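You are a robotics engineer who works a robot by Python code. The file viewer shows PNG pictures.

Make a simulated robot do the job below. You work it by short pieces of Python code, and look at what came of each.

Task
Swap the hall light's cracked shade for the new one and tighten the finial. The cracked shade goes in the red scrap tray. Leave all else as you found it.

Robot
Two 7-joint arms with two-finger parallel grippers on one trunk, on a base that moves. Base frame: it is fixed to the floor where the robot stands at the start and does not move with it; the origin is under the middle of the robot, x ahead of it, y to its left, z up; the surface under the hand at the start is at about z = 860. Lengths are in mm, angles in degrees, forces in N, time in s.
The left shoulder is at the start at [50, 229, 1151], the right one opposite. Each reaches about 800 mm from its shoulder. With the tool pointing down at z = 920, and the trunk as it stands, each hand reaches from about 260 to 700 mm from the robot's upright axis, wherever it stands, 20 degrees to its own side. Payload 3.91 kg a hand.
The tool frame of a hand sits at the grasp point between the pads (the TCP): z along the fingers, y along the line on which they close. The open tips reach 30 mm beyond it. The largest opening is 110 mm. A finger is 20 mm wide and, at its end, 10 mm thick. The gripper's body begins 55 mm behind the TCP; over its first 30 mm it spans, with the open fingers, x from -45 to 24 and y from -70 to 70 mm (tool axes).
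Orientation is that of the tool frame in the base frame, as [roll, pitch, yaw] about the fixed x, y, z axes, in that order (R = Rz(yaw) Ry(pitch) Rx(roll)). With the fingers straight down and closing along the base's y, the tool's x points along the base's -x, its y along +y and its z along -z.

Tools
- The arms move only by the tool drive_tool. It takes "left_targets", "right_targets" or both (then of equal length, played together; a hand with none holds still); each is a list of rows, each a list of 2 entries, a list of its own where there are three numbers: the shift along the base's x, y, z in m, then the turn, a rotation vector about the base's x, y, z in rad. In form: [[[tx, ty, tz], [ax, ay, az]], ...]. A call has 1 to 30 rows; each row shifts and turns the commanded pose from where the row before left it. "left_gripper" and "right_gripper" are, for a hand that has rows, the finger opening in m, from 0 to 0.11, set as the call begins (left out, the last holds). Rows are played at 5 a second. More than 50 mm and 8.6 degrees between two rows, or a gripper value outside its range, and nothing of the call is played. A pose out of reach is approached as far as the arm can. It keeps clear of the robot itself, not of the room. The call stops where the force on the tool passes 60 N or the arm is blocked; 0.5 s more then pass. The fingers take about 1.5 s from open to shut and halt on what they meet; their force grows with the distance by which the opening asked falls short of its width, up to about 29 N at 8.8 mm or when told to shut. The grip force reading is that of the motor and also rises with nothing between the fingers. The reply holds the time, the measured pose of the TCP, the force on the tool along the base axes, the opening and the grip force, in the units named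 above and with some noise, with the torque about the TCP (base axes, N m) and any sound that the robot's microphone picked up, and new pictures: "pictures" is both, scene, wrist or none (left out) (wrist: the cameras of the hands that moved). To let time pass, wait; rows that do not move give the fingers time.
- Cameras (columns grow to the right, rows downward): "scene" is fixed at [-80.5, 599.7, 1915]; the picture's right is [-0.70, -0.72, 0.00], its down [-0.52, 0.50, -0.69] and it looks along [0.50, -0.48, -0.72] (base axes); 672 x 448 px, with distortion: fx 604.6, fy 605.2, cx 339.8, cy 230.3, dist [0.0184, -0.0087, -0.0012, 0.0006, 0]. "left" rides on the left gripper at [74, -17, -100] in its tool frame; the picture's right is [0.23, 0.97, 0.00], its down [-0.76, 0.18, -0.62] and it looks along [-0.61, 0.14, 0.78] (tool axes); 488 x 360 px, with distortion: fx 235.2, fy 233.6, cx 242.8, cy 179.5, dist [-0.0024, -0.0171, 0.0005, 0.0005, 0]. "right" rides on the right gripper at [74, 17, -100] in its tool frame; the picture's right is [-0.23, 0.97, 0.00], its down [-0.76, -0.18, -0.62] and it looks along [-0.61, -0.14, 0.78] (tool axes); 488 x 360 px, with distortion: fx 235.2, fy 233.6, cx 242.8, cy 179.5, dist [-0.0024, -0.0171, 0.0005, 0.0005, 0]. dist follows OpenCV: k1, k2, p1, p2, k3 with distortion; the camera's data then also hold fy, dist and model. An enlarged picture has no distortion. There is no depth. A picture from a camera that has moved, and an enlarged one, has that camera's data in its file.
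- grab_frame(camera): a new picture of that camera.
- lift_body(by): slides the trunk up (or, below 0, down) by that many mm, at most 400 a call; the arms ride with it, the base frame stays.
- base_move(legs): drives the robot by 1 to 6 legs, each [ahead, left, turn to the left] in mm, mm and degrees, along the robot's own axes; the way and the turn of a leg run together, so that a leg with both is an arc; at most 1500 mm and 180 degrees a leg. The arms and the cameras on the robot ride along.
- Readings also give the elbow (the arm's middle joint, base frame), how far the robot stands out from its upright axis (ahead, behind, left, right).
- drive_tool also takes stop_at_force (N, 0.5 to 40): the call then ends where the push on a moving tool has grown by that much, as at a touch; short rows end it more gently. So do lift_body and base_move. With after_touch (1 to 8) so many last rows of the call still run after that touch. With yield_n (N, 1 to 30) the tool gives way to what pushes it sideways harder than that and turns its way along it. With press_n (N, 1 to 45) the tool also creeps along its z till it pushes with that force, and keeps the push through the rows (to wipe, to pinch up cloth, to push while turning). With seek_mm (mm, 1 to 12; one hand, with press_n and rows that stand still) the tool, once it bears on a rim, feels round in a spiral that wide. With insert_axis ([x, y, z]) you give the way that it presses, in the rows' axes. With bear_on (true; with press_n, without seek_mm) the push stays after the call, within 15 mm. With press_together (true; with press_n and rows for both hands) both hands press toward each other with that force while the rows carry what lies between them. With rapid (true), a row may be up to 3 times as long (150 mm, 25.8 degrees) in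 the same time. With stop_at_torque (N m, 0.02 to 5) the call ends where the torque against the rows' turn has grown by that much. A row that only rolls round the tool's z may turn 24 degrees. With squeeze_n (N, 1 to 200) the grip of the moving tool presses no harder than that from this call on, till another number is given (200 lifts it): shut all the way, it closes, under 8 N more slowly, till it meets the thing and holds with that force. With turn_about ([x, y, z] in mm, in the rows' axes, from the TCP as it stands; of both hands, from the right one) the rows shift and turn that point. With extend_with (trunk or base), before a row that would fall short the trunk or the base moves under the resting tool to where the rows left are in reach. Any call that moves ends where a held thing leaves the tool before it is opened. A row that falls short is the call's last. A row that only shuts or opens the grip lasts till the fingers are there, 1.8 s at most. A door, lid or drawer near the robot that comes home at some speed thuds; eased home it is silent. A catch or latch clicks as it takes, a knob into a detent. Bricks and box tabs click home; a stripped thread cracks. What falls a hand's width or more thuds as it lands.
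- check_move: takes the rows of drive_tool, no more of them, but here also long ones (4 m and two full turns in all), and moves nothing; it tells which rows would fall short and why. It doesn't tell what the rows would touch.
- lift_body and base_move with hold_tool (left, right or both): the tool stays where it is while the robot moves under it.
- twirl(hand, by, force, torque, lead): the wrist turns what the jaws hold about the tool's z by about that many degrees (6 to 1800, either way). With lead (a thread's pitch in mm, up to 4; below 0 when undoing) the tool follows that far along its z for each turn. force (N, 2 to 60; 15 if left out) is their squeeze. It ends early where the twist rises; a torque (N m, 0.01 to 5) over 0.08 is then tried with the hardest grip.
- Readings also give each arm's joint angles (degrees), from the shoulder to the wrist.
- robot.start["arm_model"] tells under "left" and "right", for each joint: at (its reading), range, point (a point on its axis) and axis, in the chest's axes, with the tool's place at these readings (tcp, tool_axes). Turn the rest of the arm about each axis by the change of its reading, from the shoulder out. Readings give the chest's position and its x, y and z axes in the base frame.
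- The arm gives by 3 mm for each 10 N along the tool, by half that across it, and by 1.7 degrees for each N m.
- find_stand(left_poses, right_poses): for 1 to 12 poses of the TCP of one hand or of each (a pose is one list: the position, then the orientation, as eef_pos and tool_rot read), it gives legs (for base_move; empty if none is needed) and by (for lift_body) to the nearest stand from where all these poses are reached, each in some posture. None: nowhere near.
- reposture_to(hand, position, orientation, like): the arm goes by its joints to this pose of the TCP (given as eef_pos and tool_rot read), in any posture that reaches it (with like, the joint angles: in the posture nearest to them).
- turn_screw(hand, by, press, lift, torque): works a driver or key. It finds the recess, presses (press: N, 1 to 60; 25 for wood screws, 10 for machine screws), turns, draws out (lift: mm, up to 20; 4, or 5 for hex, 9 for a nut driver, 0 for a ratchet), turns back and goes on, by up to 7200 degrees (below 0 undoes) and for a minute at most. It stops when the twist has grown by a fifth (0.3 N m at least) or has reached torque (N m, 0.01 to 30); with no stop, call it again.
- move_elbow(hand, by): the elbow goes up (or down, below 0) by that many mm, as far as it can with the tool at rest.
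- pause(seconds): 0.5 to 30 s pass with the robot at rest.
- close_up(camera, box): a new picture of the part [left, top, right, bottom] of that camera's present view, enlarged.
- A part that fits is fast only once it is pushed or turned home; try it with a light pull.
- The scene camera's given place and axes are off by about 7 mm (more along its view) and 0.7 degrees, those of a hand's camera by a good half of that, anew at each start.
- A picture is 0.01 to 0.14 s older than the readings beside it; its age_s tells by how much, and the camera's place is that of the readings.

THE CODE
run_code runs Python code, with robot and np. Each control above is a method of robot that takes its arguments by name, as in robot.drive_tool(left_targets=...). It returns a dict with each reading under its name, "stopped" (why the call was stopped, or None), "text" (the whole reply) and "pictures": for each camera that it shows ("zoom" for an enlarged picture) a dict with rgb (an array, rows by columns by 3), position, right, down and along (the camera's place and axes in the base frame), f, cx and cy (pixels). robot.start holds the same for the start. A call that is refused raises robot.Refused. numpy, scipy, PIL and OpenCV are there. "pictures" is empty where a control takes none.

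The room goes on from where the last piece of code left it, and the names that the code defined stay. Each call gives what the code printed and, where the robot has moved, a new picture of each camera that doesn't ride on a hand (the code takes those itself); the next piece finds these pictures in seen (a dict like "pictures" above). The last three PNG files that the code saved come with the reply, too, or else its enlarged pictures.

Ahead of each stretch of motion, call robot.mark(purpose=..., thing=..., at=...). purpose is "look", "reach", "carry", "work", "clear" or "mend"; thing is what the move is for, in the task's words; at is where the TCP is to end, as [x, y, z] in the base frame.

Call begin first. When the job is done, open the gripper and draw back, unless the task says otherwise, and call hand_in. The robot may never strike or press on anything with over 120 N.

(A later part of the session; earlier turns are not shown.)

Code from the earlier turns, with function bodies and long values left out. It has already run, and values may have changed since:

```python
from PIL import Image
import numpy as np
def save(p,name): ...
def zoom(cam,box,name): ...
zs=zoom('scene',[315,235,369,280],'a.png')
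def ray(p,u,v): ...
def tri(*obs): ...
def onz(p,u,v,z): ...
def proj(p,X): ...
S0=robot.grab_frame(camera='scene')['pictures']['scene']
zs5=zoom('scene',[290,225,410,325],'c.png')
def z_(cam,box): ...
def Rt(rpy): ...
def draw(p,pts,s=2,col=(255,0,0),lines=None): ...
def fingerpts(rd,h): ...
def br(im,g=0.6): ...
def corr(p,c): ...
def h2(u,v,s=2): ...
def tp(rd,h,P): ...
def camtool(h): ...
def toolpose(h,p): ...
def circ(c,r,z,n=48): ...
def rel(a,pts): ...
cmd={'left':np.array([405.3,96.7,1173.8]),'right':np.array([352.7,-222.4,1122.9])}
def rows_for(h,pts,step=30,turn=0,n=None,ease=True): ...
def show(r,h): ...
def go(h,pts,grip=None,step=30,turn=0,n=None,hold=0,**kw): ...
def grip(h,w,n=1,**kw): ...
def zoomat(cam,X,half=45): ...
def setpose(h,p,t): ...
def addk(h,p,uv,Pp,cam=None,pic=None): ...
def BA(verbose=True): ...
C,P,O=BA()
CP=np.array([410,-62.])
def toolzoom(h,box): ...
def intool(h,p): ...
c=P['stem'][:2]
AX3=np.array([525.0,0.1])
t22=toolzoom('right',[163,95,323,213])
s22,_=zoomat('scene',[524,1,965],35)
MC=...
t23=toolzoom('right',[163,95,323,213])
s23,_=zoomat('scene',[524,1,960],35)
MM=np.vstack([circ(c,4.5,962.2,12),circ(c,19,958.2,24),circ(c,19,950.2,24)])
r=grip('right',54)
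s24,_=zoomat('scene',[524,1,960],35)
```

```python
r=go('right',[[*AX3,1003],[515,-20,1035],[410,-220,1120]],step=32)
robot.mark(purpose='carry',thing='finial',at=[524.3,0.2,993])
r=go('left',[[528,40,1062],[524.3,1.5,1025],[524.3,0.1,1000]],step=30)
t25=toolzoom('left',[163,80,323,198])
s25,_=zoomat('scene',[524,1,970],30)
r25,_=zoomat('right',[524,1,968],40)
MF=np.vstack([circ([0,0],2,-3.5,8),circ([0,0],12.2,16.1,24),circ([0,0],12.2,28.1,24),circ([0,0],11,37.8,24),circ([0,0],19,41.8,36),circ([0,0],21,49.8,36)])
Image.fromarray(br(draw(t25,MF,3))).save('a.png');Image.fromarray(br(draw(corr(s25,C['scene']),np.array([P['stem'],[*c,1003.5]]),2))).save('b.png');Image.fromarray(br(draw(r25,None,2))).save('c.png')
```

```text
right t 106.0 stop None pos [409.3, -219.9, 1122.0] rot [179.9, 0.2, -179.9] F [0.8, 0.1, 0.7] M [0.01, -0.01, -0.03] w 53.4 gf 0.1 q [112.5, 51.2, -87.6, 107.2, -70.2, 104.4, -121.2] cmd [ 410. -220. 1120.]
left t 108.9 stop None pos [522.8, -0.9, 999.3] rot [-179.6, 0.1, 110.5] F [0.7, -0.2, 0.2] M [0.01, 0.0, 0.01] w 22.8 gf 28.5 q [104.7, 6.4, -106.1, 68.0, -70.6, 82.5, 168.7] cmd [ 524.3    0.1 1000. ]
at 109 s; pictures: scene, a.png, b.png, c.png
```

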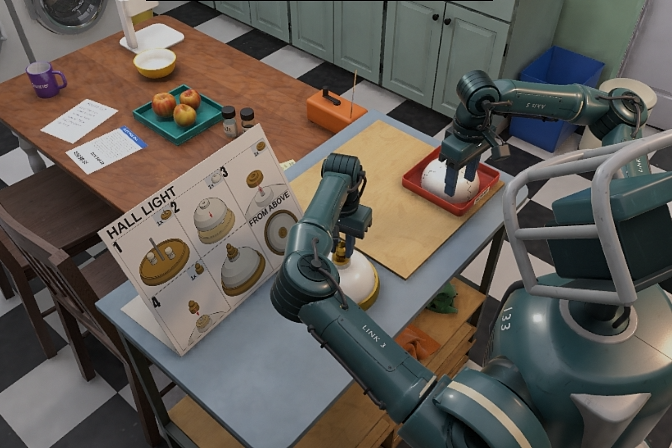

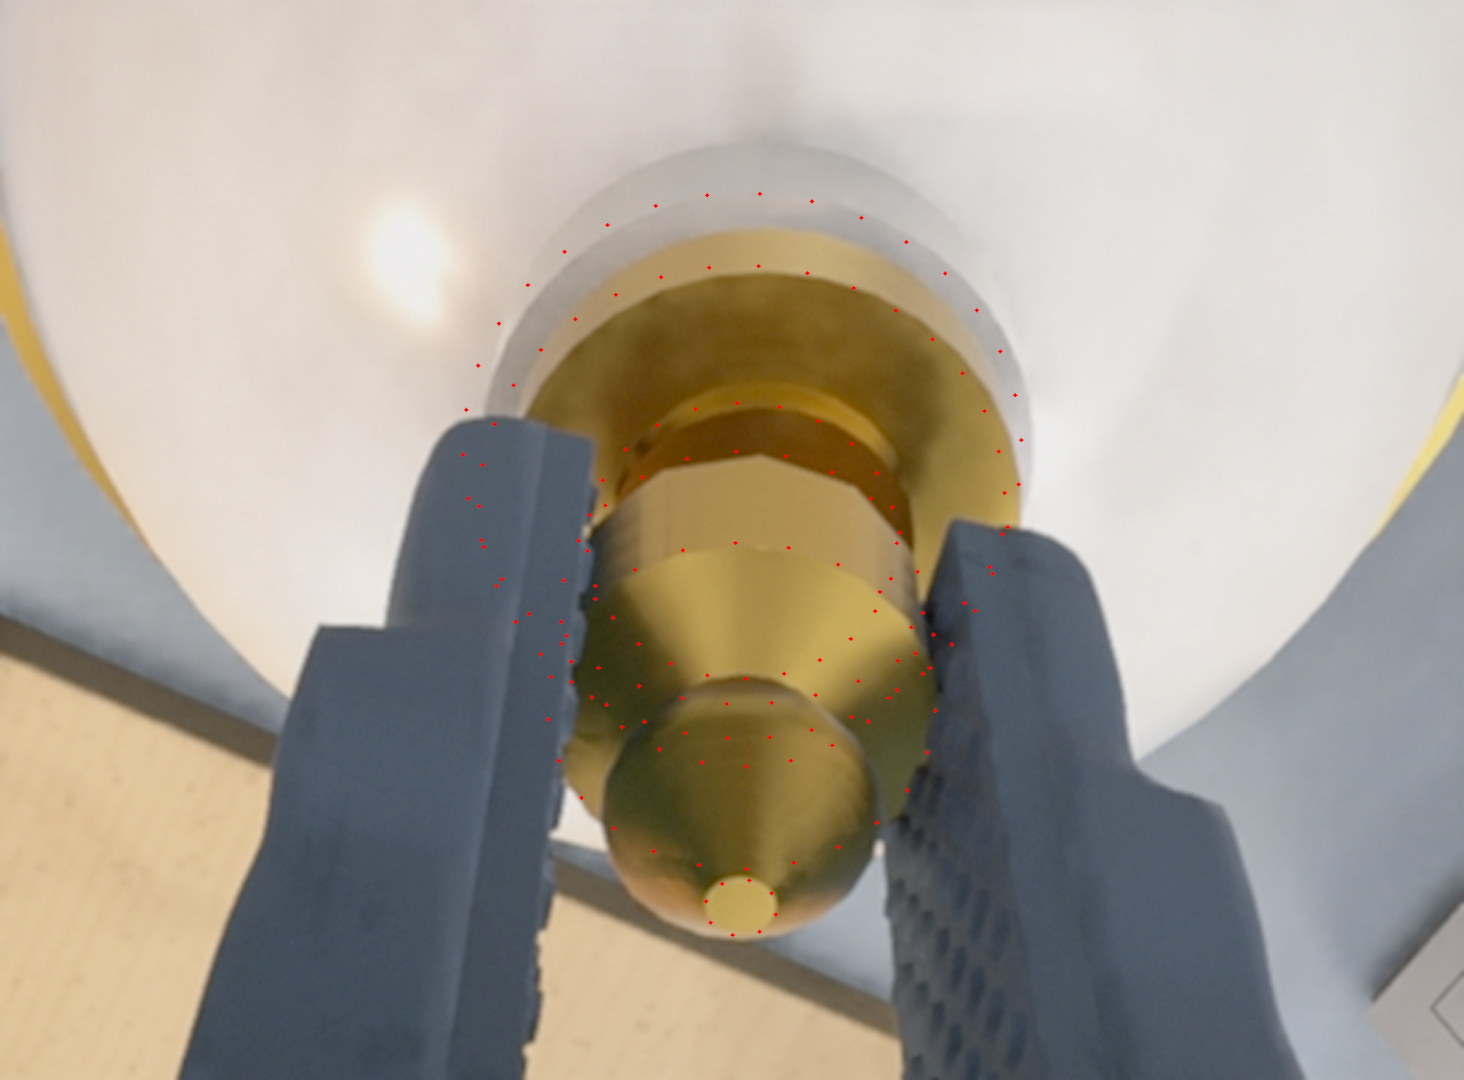

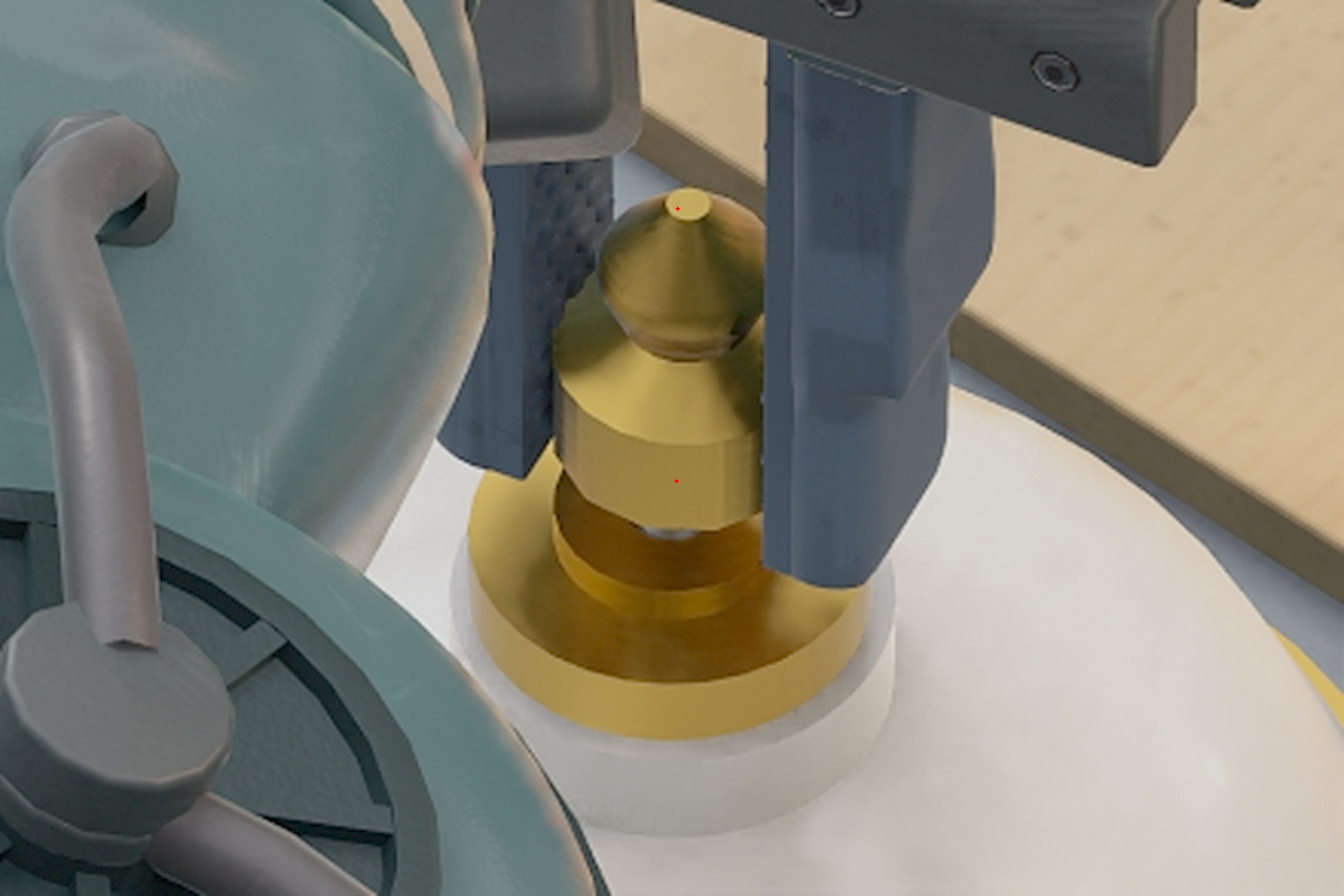

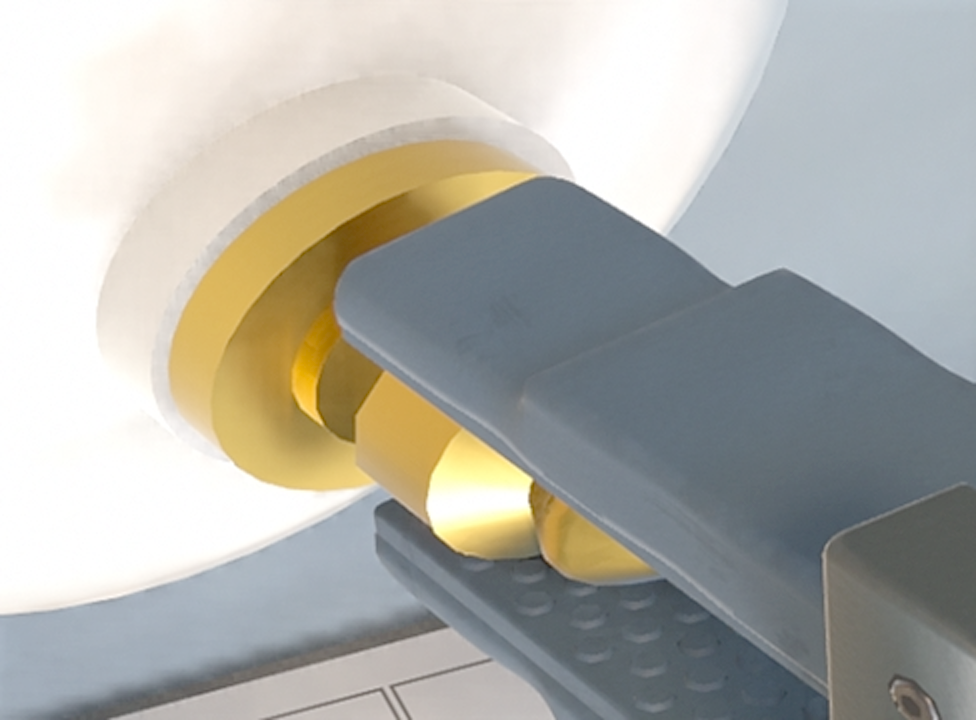

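```python
FX=np.array([524.85,0.65])
r=go('left',[[*FX,997],[*FX,992]],n=6,stop_at_force=3)
s26,_=zoomat('scene',[524,1,970],30)
t26=toolzoom('left',[163,80,323,198])
MF=np.vstack([circ([0,0],2,-3.5,8),circ([0,0],12.2,16.1,24),circ([0,0],12.2,28.1,24),circ([0,0],19,35.8,36),circ([0,0],21,43.8,36)])
ZL=np.array([[*c,z] for z in (993.7,995.7,997.7)])
Image.fromarray(br(draw(t26,MF,2))).save('a.png');Image.fromarray(br(draw(corr(s26,C['scene']),ZL,2))).save('b.png')
```

```text
left t 110.5 stop stopped in row 6 (left hand): the force on the tool changed by as much as was asked; the commanded pose now lies on the row's line, as far along as the tool got pos [523.7, 0.1, 993.4] rot [-179.7, 0.1, 110.6] F [0.6, 0.1, 0.2] M [0.01, -0.02, 0.01] w 22.8 gf 28.5 q [104.2, 6.5, -106.4, 68.1, -70.9, 82.0, 168.8] cmd [523.7   0.1 993.4]
clock: 110.5
left_eef_pos: [523.7, 0.1, 993.4]
left_tool_rot: [-179.7, 0.1, 110.6]
left_contact_force: [0.6, 0.1, 0.2]
left_moment: [0.01, -0.02, 0.01]
left_grip_width: 22.8
left_finger_force: 28.5
left_joint angles: [104.2, 6.5, -106.4, 68.1, -70.9, 82.0, 168.8]
left_elbow: [352.5, 245.1, 1219.9]
right_eef_pos: [409.4, -219.6, 1122.3]
right_tool_rot: [-180.0, 0.2, -180.0]
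right_contact_force: [0.8, 0.1, -0.4]
right_moment: [0.01, 0.0, -0.02]
right_grip_width: 53.4
right_finger_force: 0.0
right_joint angles: [112.5, 51.1, -87.6, 107.1, -70.2, 104.4, -121.1]
right_elbow: [244.1, -458.6, 1230.9]
left joints allow a turn about the tool's z of: [340.0, 0.0]
trunk travel left (down, up): [-369.0, 134.0]
robot x, y, heading: [-2.6, -0.5, 0.1]
stands out: [585.0, 295.0, 314.0, 520.0]
chest position: [-0.4, -0.2, 1148.6]
chest axes: [[1.0, 0.0, 0.0001], [0.0, 1.0, 0.0], [-0.0001, 0.0, 1.0]]
stopped in row 6 (left hand): the force on the tool changed by as much as was asked; the commanded pose now lies on the row's line, as far along as the tool got
at 111 s; pictures: scene, a.png, b.png
```

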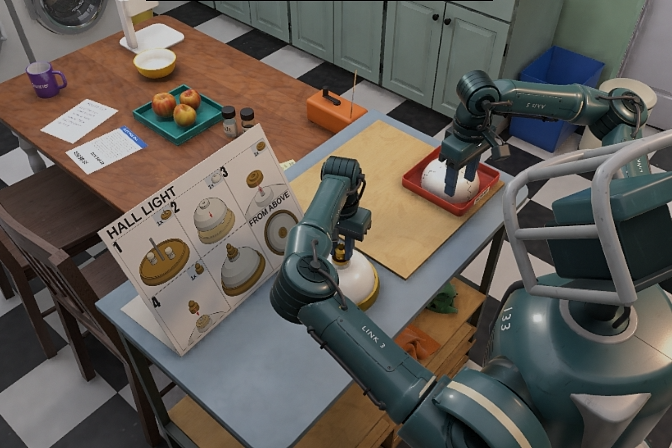

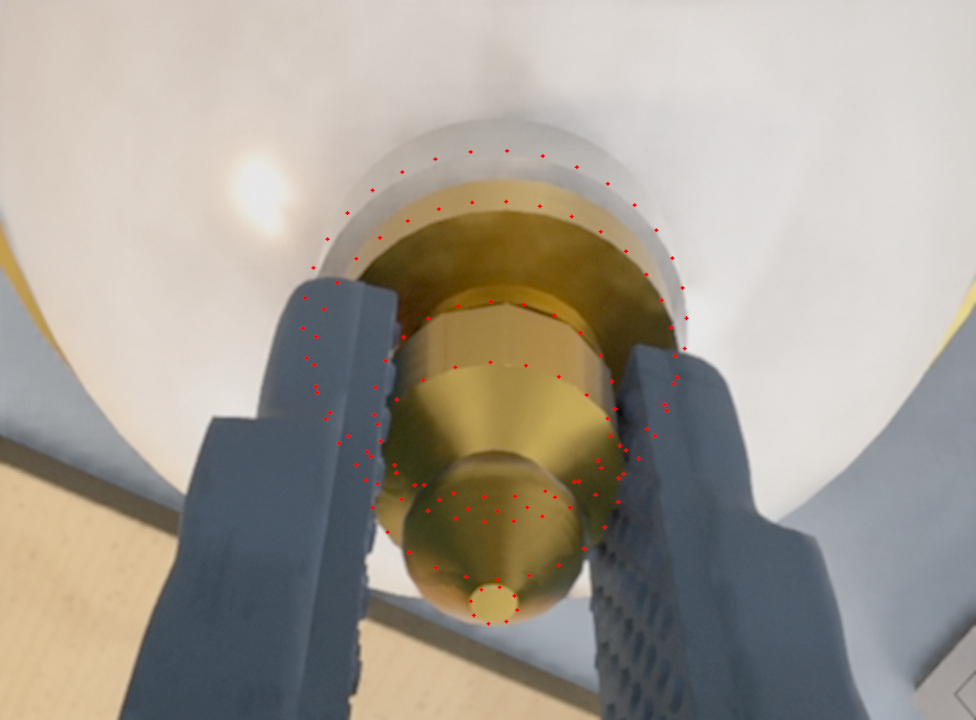

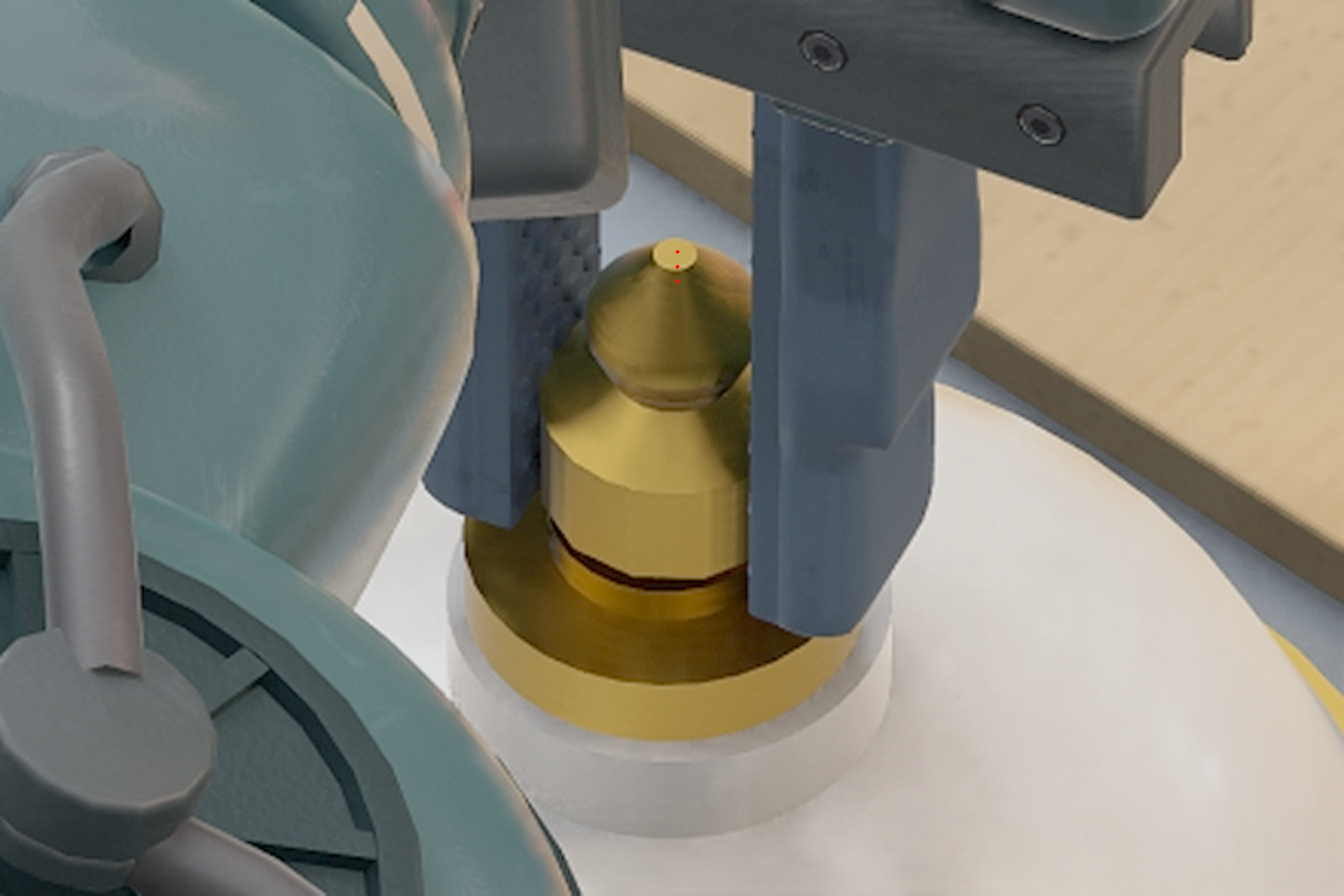

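```python
robot.mark(purpose='work',thing='finial',at=[524.5,0.6,990.3])
r=robot.drive_tool(left_targets=[[[0,0,0],[0,0,-np.radians(8)]]]*22,press_n=4,stop_at_torque=0.2);show(r,'left');print(r['text'][-400:])
s27,_=zoomat('scene',[524,1,970],30)
t27=toolzoom('left',[163,80,323,198]);r27,_=zoomat('right',[524,1,968],40)
Image.fromarray(br(draw(t27,MF,2))).save('a.png');Image.fromarray(br(draw(corr(s27,C['scene']),ZL,2))).save('b.png');Image.fromarray(br(draw(r27,None,2))).save('c.png')
```

```text
left t 115.4 stop None pos [522.9, 1.1, 992.9] rot [-179.7, 0.2, -65.5] F [-3.9, 0.1, 1.0] M [0.0, -0.02, 0.05] w 22.8 gf 28.4 q [97.7, 7.6, -95.8, 68.3, -81.4, 88.6, -5.4] cmd [523.7   0.1 993.4]
ht_joint angles: [112.5, 51.1, -87.6, 107.1, -70.2, 104.5, -121.1]
right_elbow: [244.1, -458.6, 1230.9]
left joints allow a turn about the tool's z of: [160.0, -180.0]
trunk travel left (down, up): [-369.0, 134.0]
robot x, y, heading: [-2.6, -0.5, 0.1]
stands out: [594.0, 295.0, 314.0, 520.0]
chest position: [-0.8, 0.7, 1148.9]
chest axes: [[1.0, 0.0, 0.0007], [0.0, 1.0, 0.0], [-0.0007, 0.0, 1.0]]
at 115 s; pictures: scene, a.png, b.png, c.png
```

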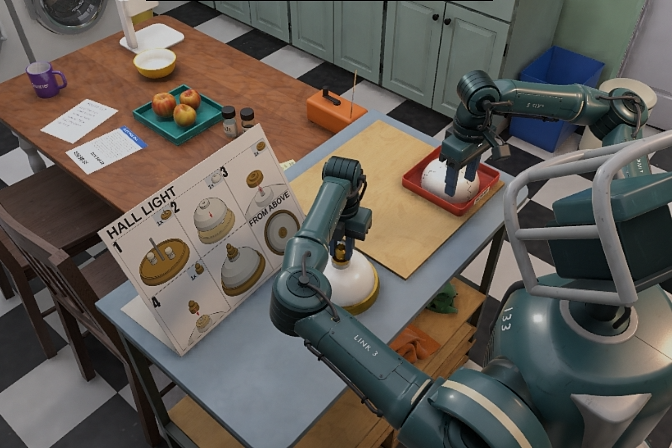

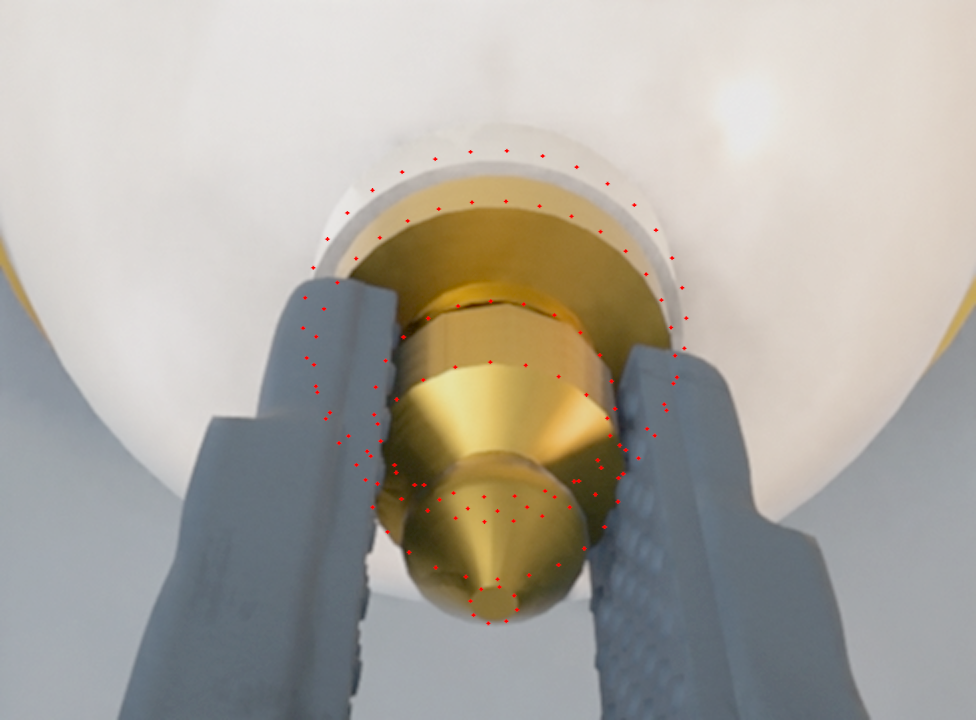

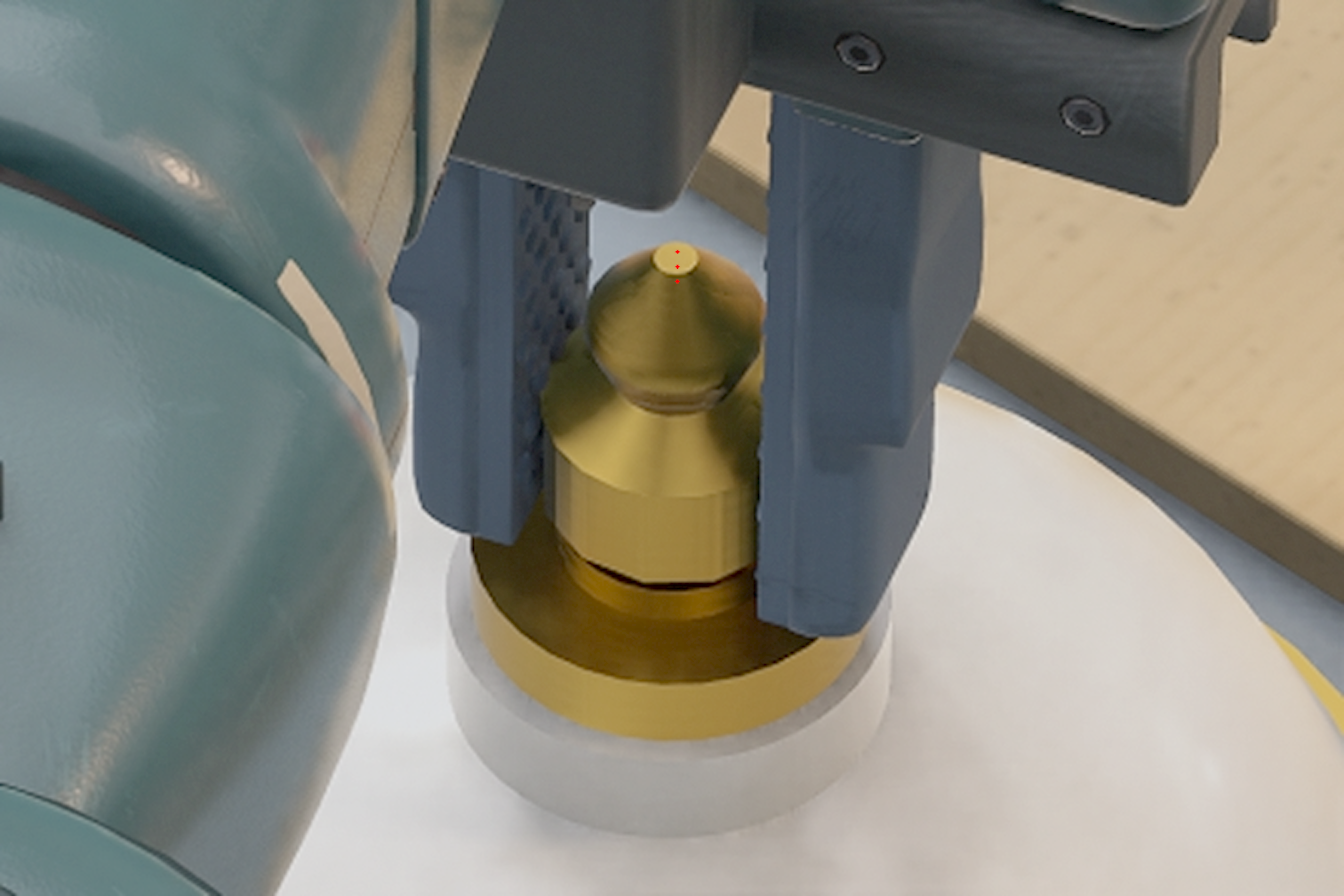

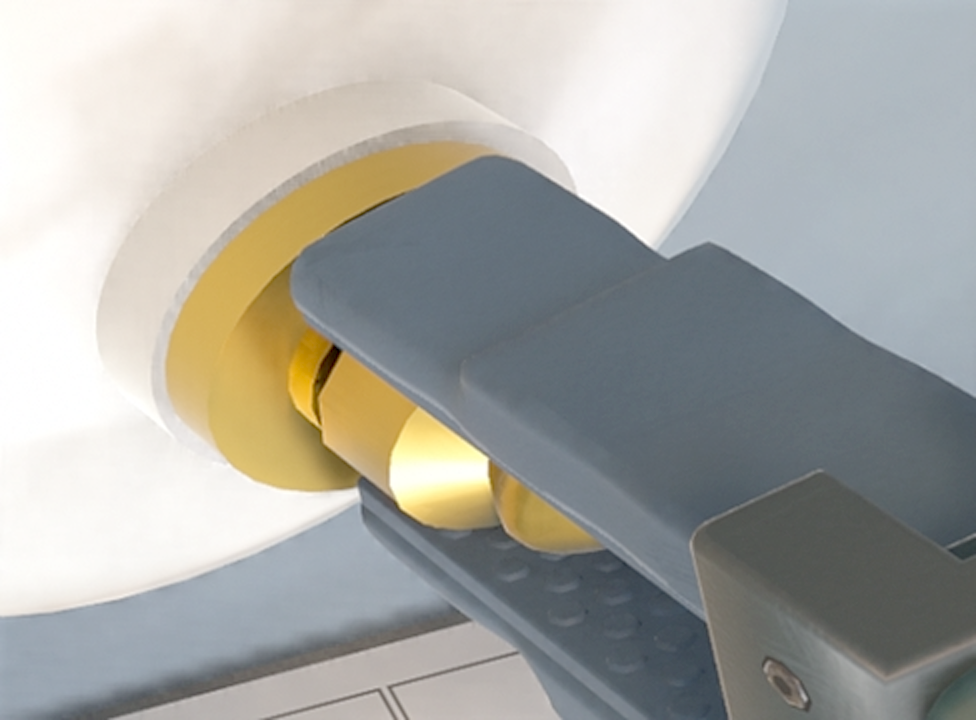

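```python
r=robot.twirl(hand='left',by=1440,force=20,lead=1.0,torque=0.25);print(r['text'])
s28,_=zoomat('scene',[524,1,970],30)
t28=toolzoom('left',[133,60,353,222]);r28,_=zoomat('right',[524,1,930],80)
Image.fromarray(br(draw(t28,None,2))).save('a.png');Image.fromarray(br(draw(corr(s28,C['scene']),ZL,2))).save('b.png');Image.fromarray(br(draw(r28,None,2))).save('c.png')
```

```text
clock: 162.1
left_eef_pos: [523.4, 2.4, 990.1]
left_tool_rot: [-179.1, -0.6, -53.4]
left_contact_force: [-0.3, 0.0, 0.8]
left_mean force: [0.07, 0.27, 0.2]
left_moment: [0.02, -0.01, 0.04]
left_grip_width: 37.1
left_finger_force: 0.0
left_joint angles: [92.5, 8.5, -87.9, 70.0, -89.5, 92.7, 8.2]
left_elbow: [360.2, 257.1, 1163.8]
right_eef_pos: [409.8, -220.9, 1121.6]
right_tool_rot: [-180.0, 0.2, -180.0]
right_contact_force: [-0.3, 0.1, 0.2]
right_mean force: [0.35, 0.18, -0.28]
right_moment: [-0.02, 0.0, 0.0]
right_grip_width: 53.4
right_finger_force: 0.0
right_joint angles: [112.5, 51.1, -87.6, 107.1, -70.2, 104.4, -121.1]
right_elbow: [244.1, -458.6, 1230.9]
trunk travel left (down, up): [-369.0, 134.0]
robot x, y, heading: [-2.6, -0.5, 0.1]
stands out: [604.0, 295.0, 317.0, 520.0]
chest position: [0.9, 0.1, 1148.9]
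chest axes: [[1.0, 0.0, 0.0], [0.0, 1.0, 0.0], [0.0, 0.0, 1.0]]
fingers rolled: 925.0
strokes: 9
stopped: the twist at the wrist rose to the torque asked for
at 162 s; pictures: scene, a.png, b.png, c.png
```

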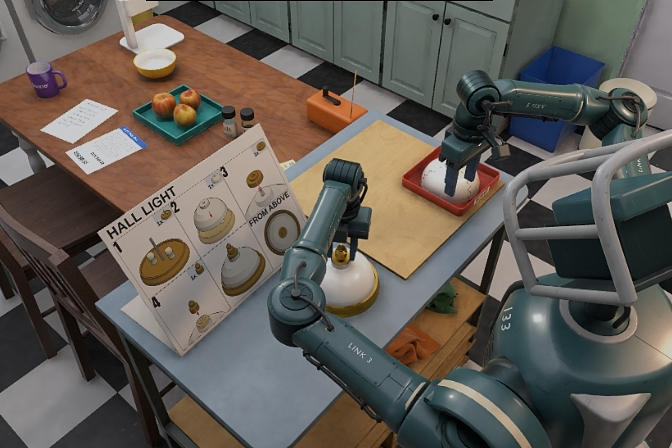

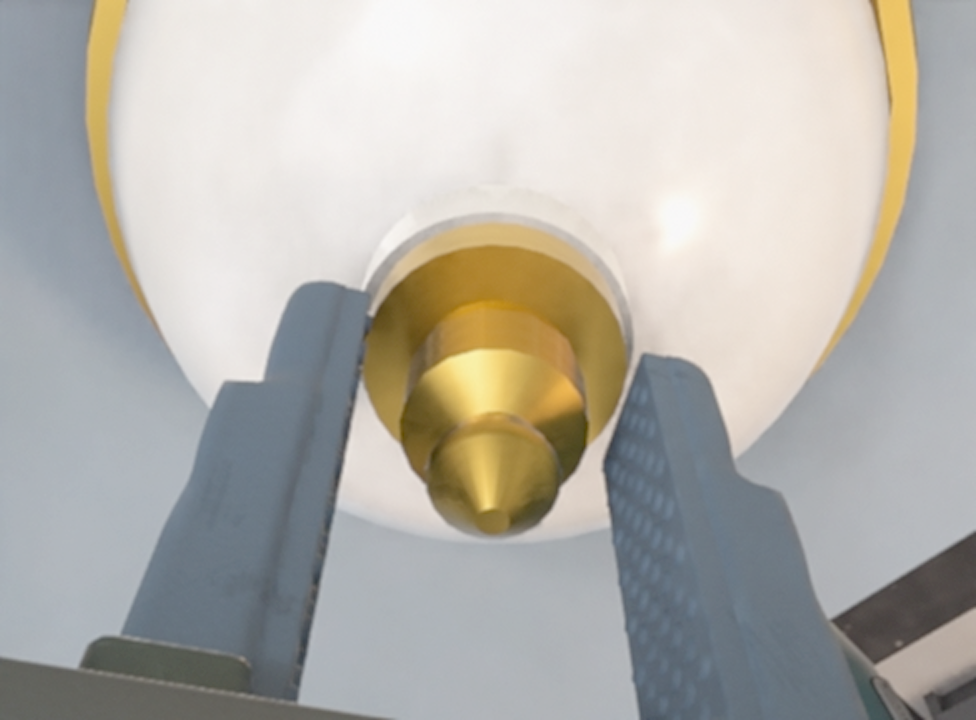

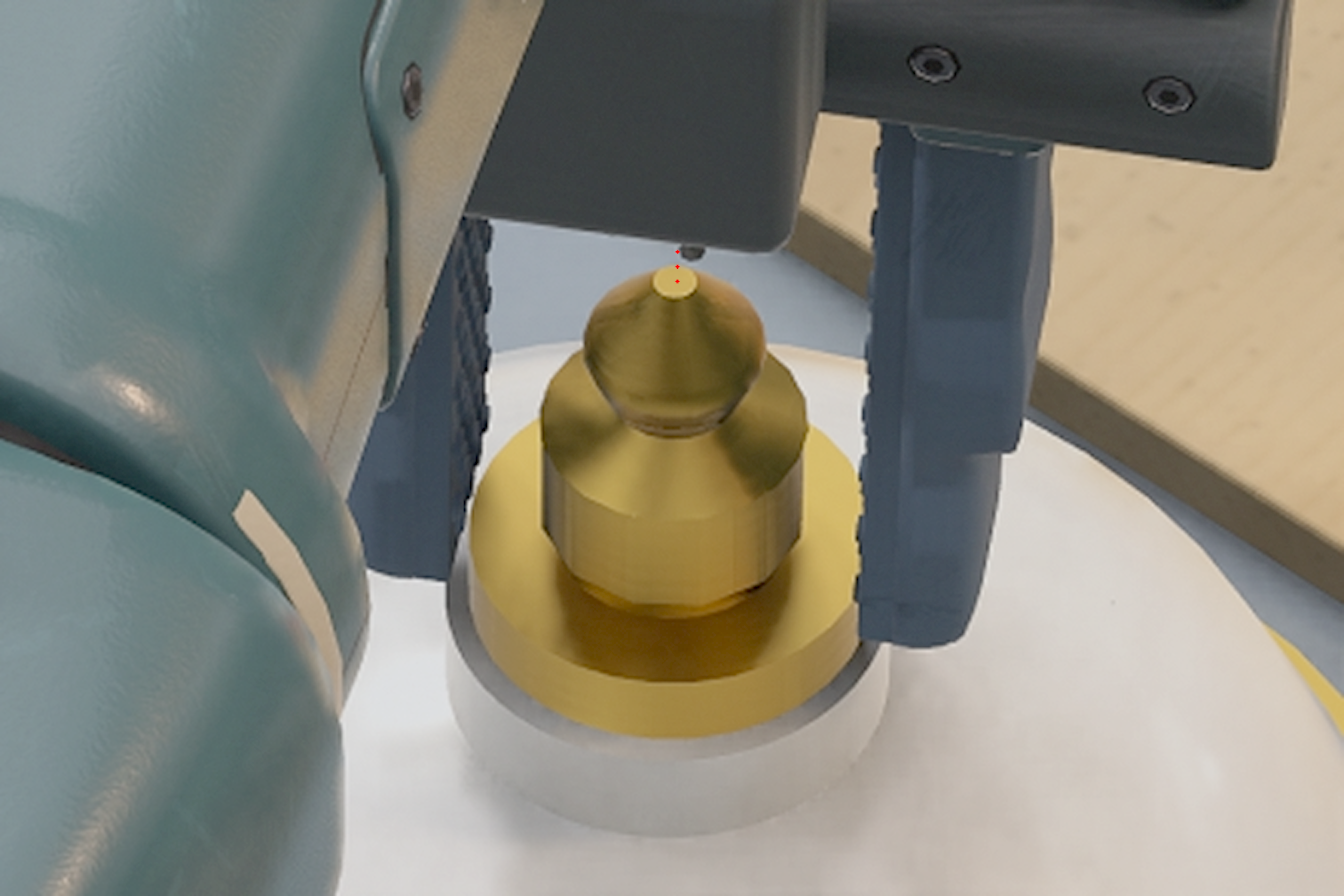

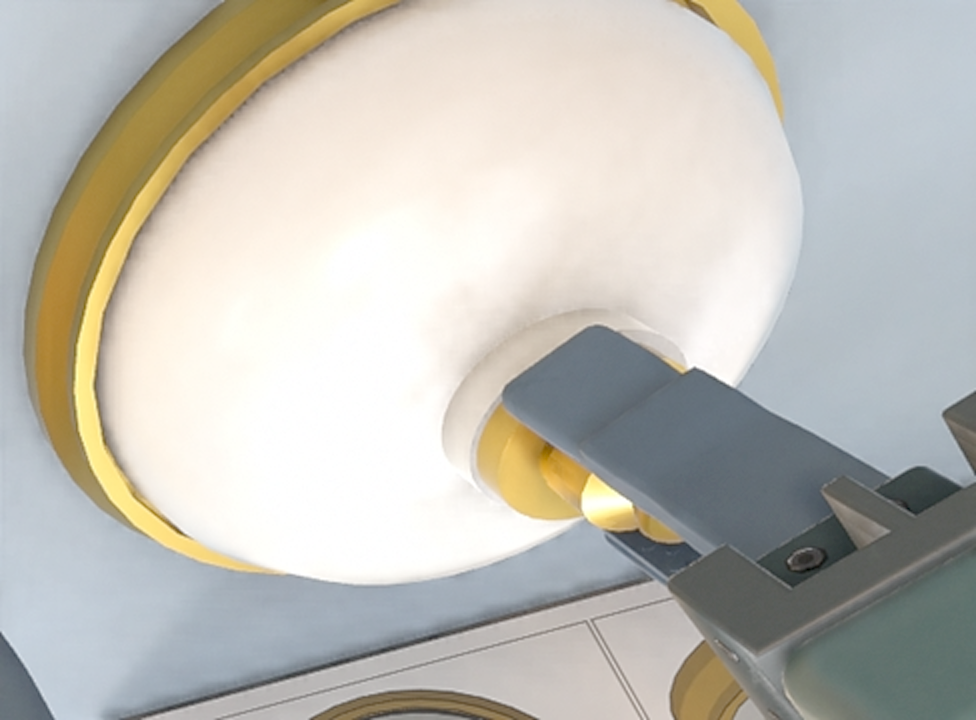

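```python
zs_=z_('scene',[315,235,369,280])
Image.fromarray(br(np.hstack([draw(zs,None,2)[100:760,400:900],draw(zs_,None,2)[100:760,400:900]]))).save('a.png')
zs5_=z_('scene',[290,225,410,325])
Image.fromarray(br(np.hstack([zs5['rgb'],zs5_['rgb']]))).save('b.png')
```

```text
at 162 s; pictures: a.png, b.png
```

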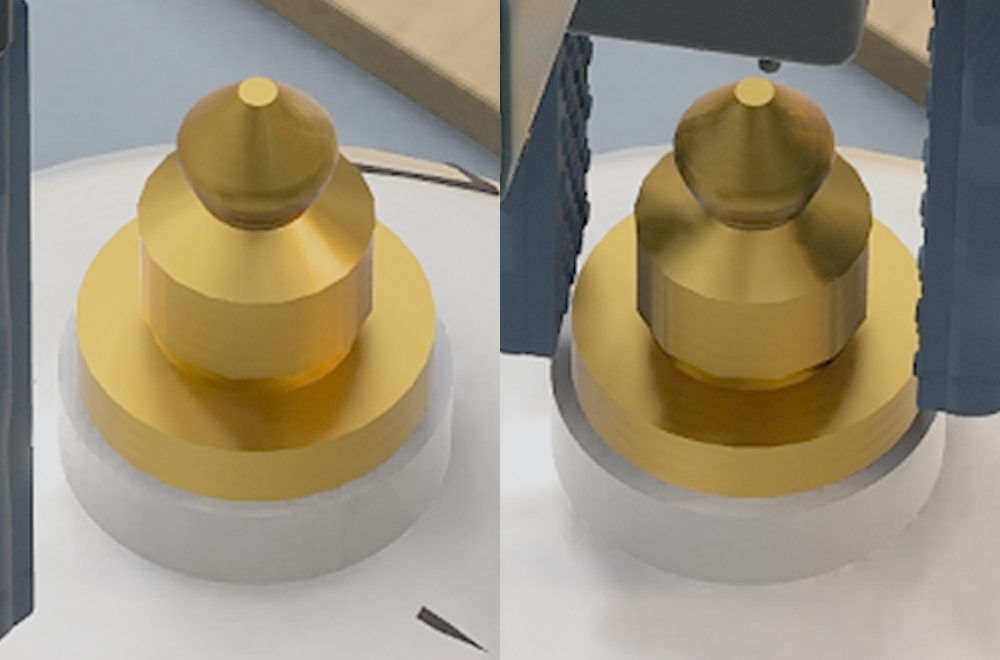

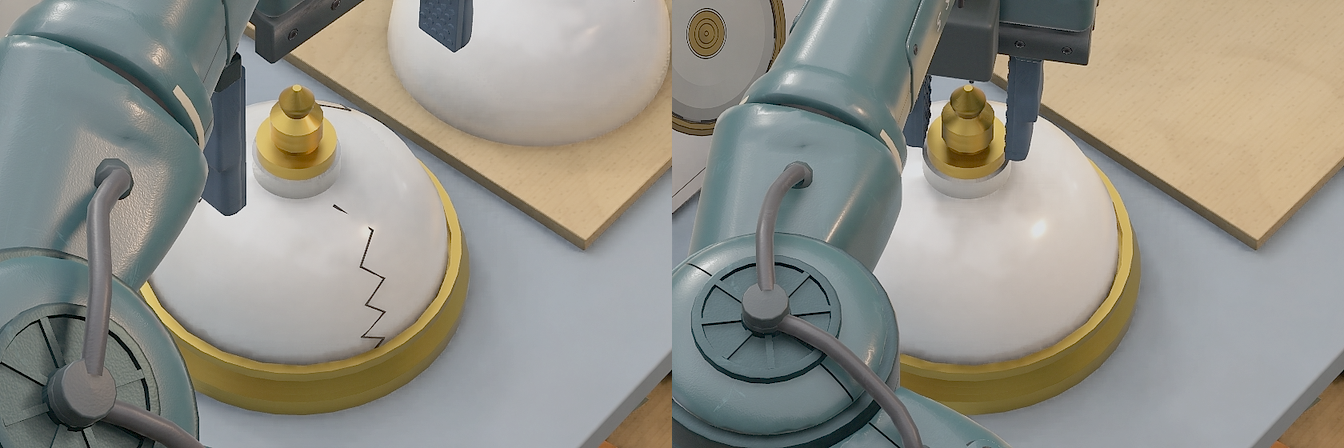

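```python
cmd['left']=np.array([524.3,1.5,990.2])
print(robot.check_move(left_targets=rel(cmd['left'],[[524.3,1.5,1040],[470,210,1130]]))['text'])
robot.mark(purpose='clear',thing='finial',at=[470,210,1130])
r=go('left',[[524.3,1.5,1015],[524.3,1.5,1040],[516,35,1078],[470,210,1130]],grip=70,step=32)
save(z_('scene',[280,130,520,330]),'a.png');save(z_('scene',[290,225,410,325]),'b.png')
S9=robot.grab_frame(camera='scene')['pictures']['scene'];Image.fromarray(np.hstack([S0['rgb'],S9['rgb']])).save('c.png')
```

```text
every row is in reach
left t 165.1 stop None pos [468.7, 211.0, 1131.5] rot [-179.0, -0.7, -53.4] F [-0.5, -0.3, 0.5] M [-0.01, -0.05, 0.02] w 70.0 gf 0.1 q [109.8, 43.1, -86.3, 92.8, -75.2, 105.5, -1.3] cmd [ 470.  210. 1130.]
at 165 s; pictures: scene, a.png, b.png, c.png
```

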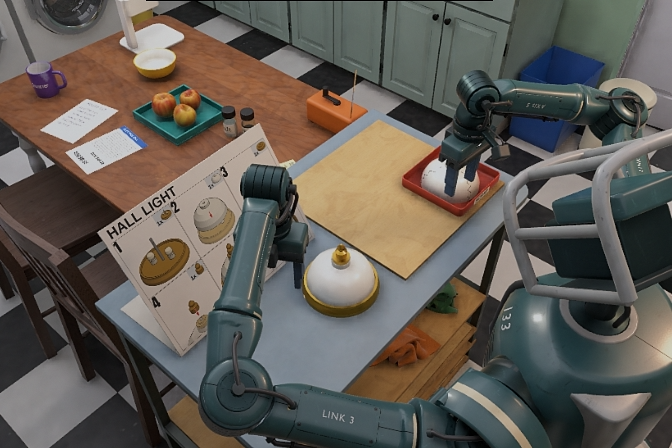

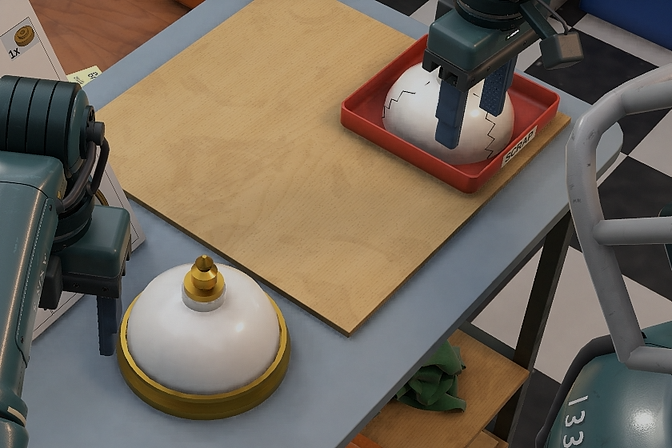

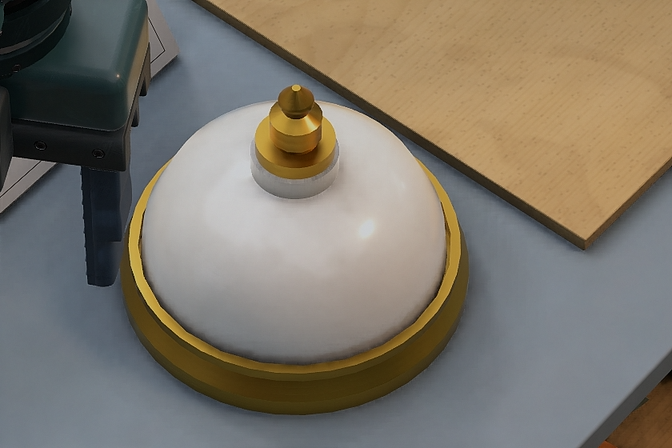

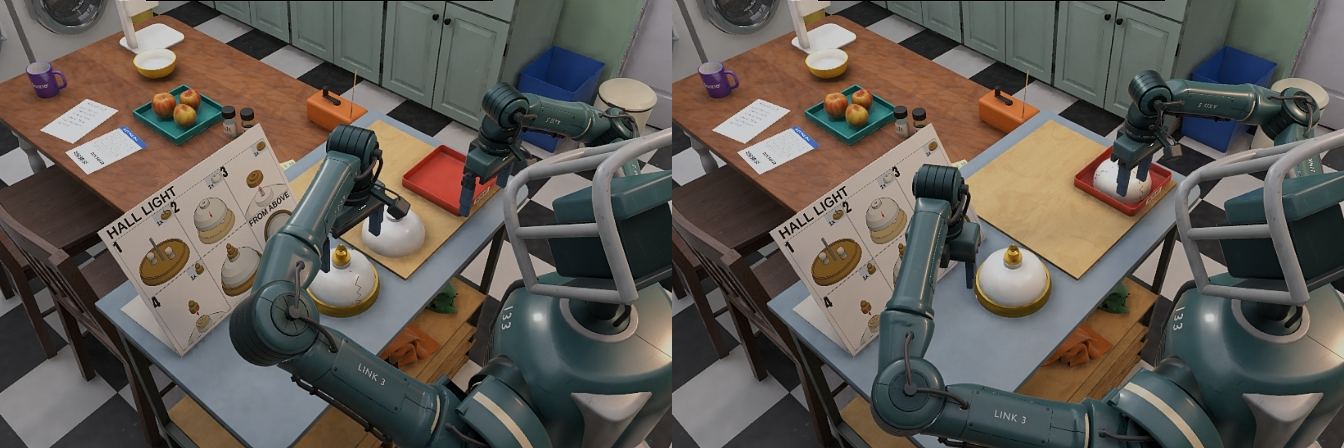

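Request:
hand_in()

```text
Handed in.
```

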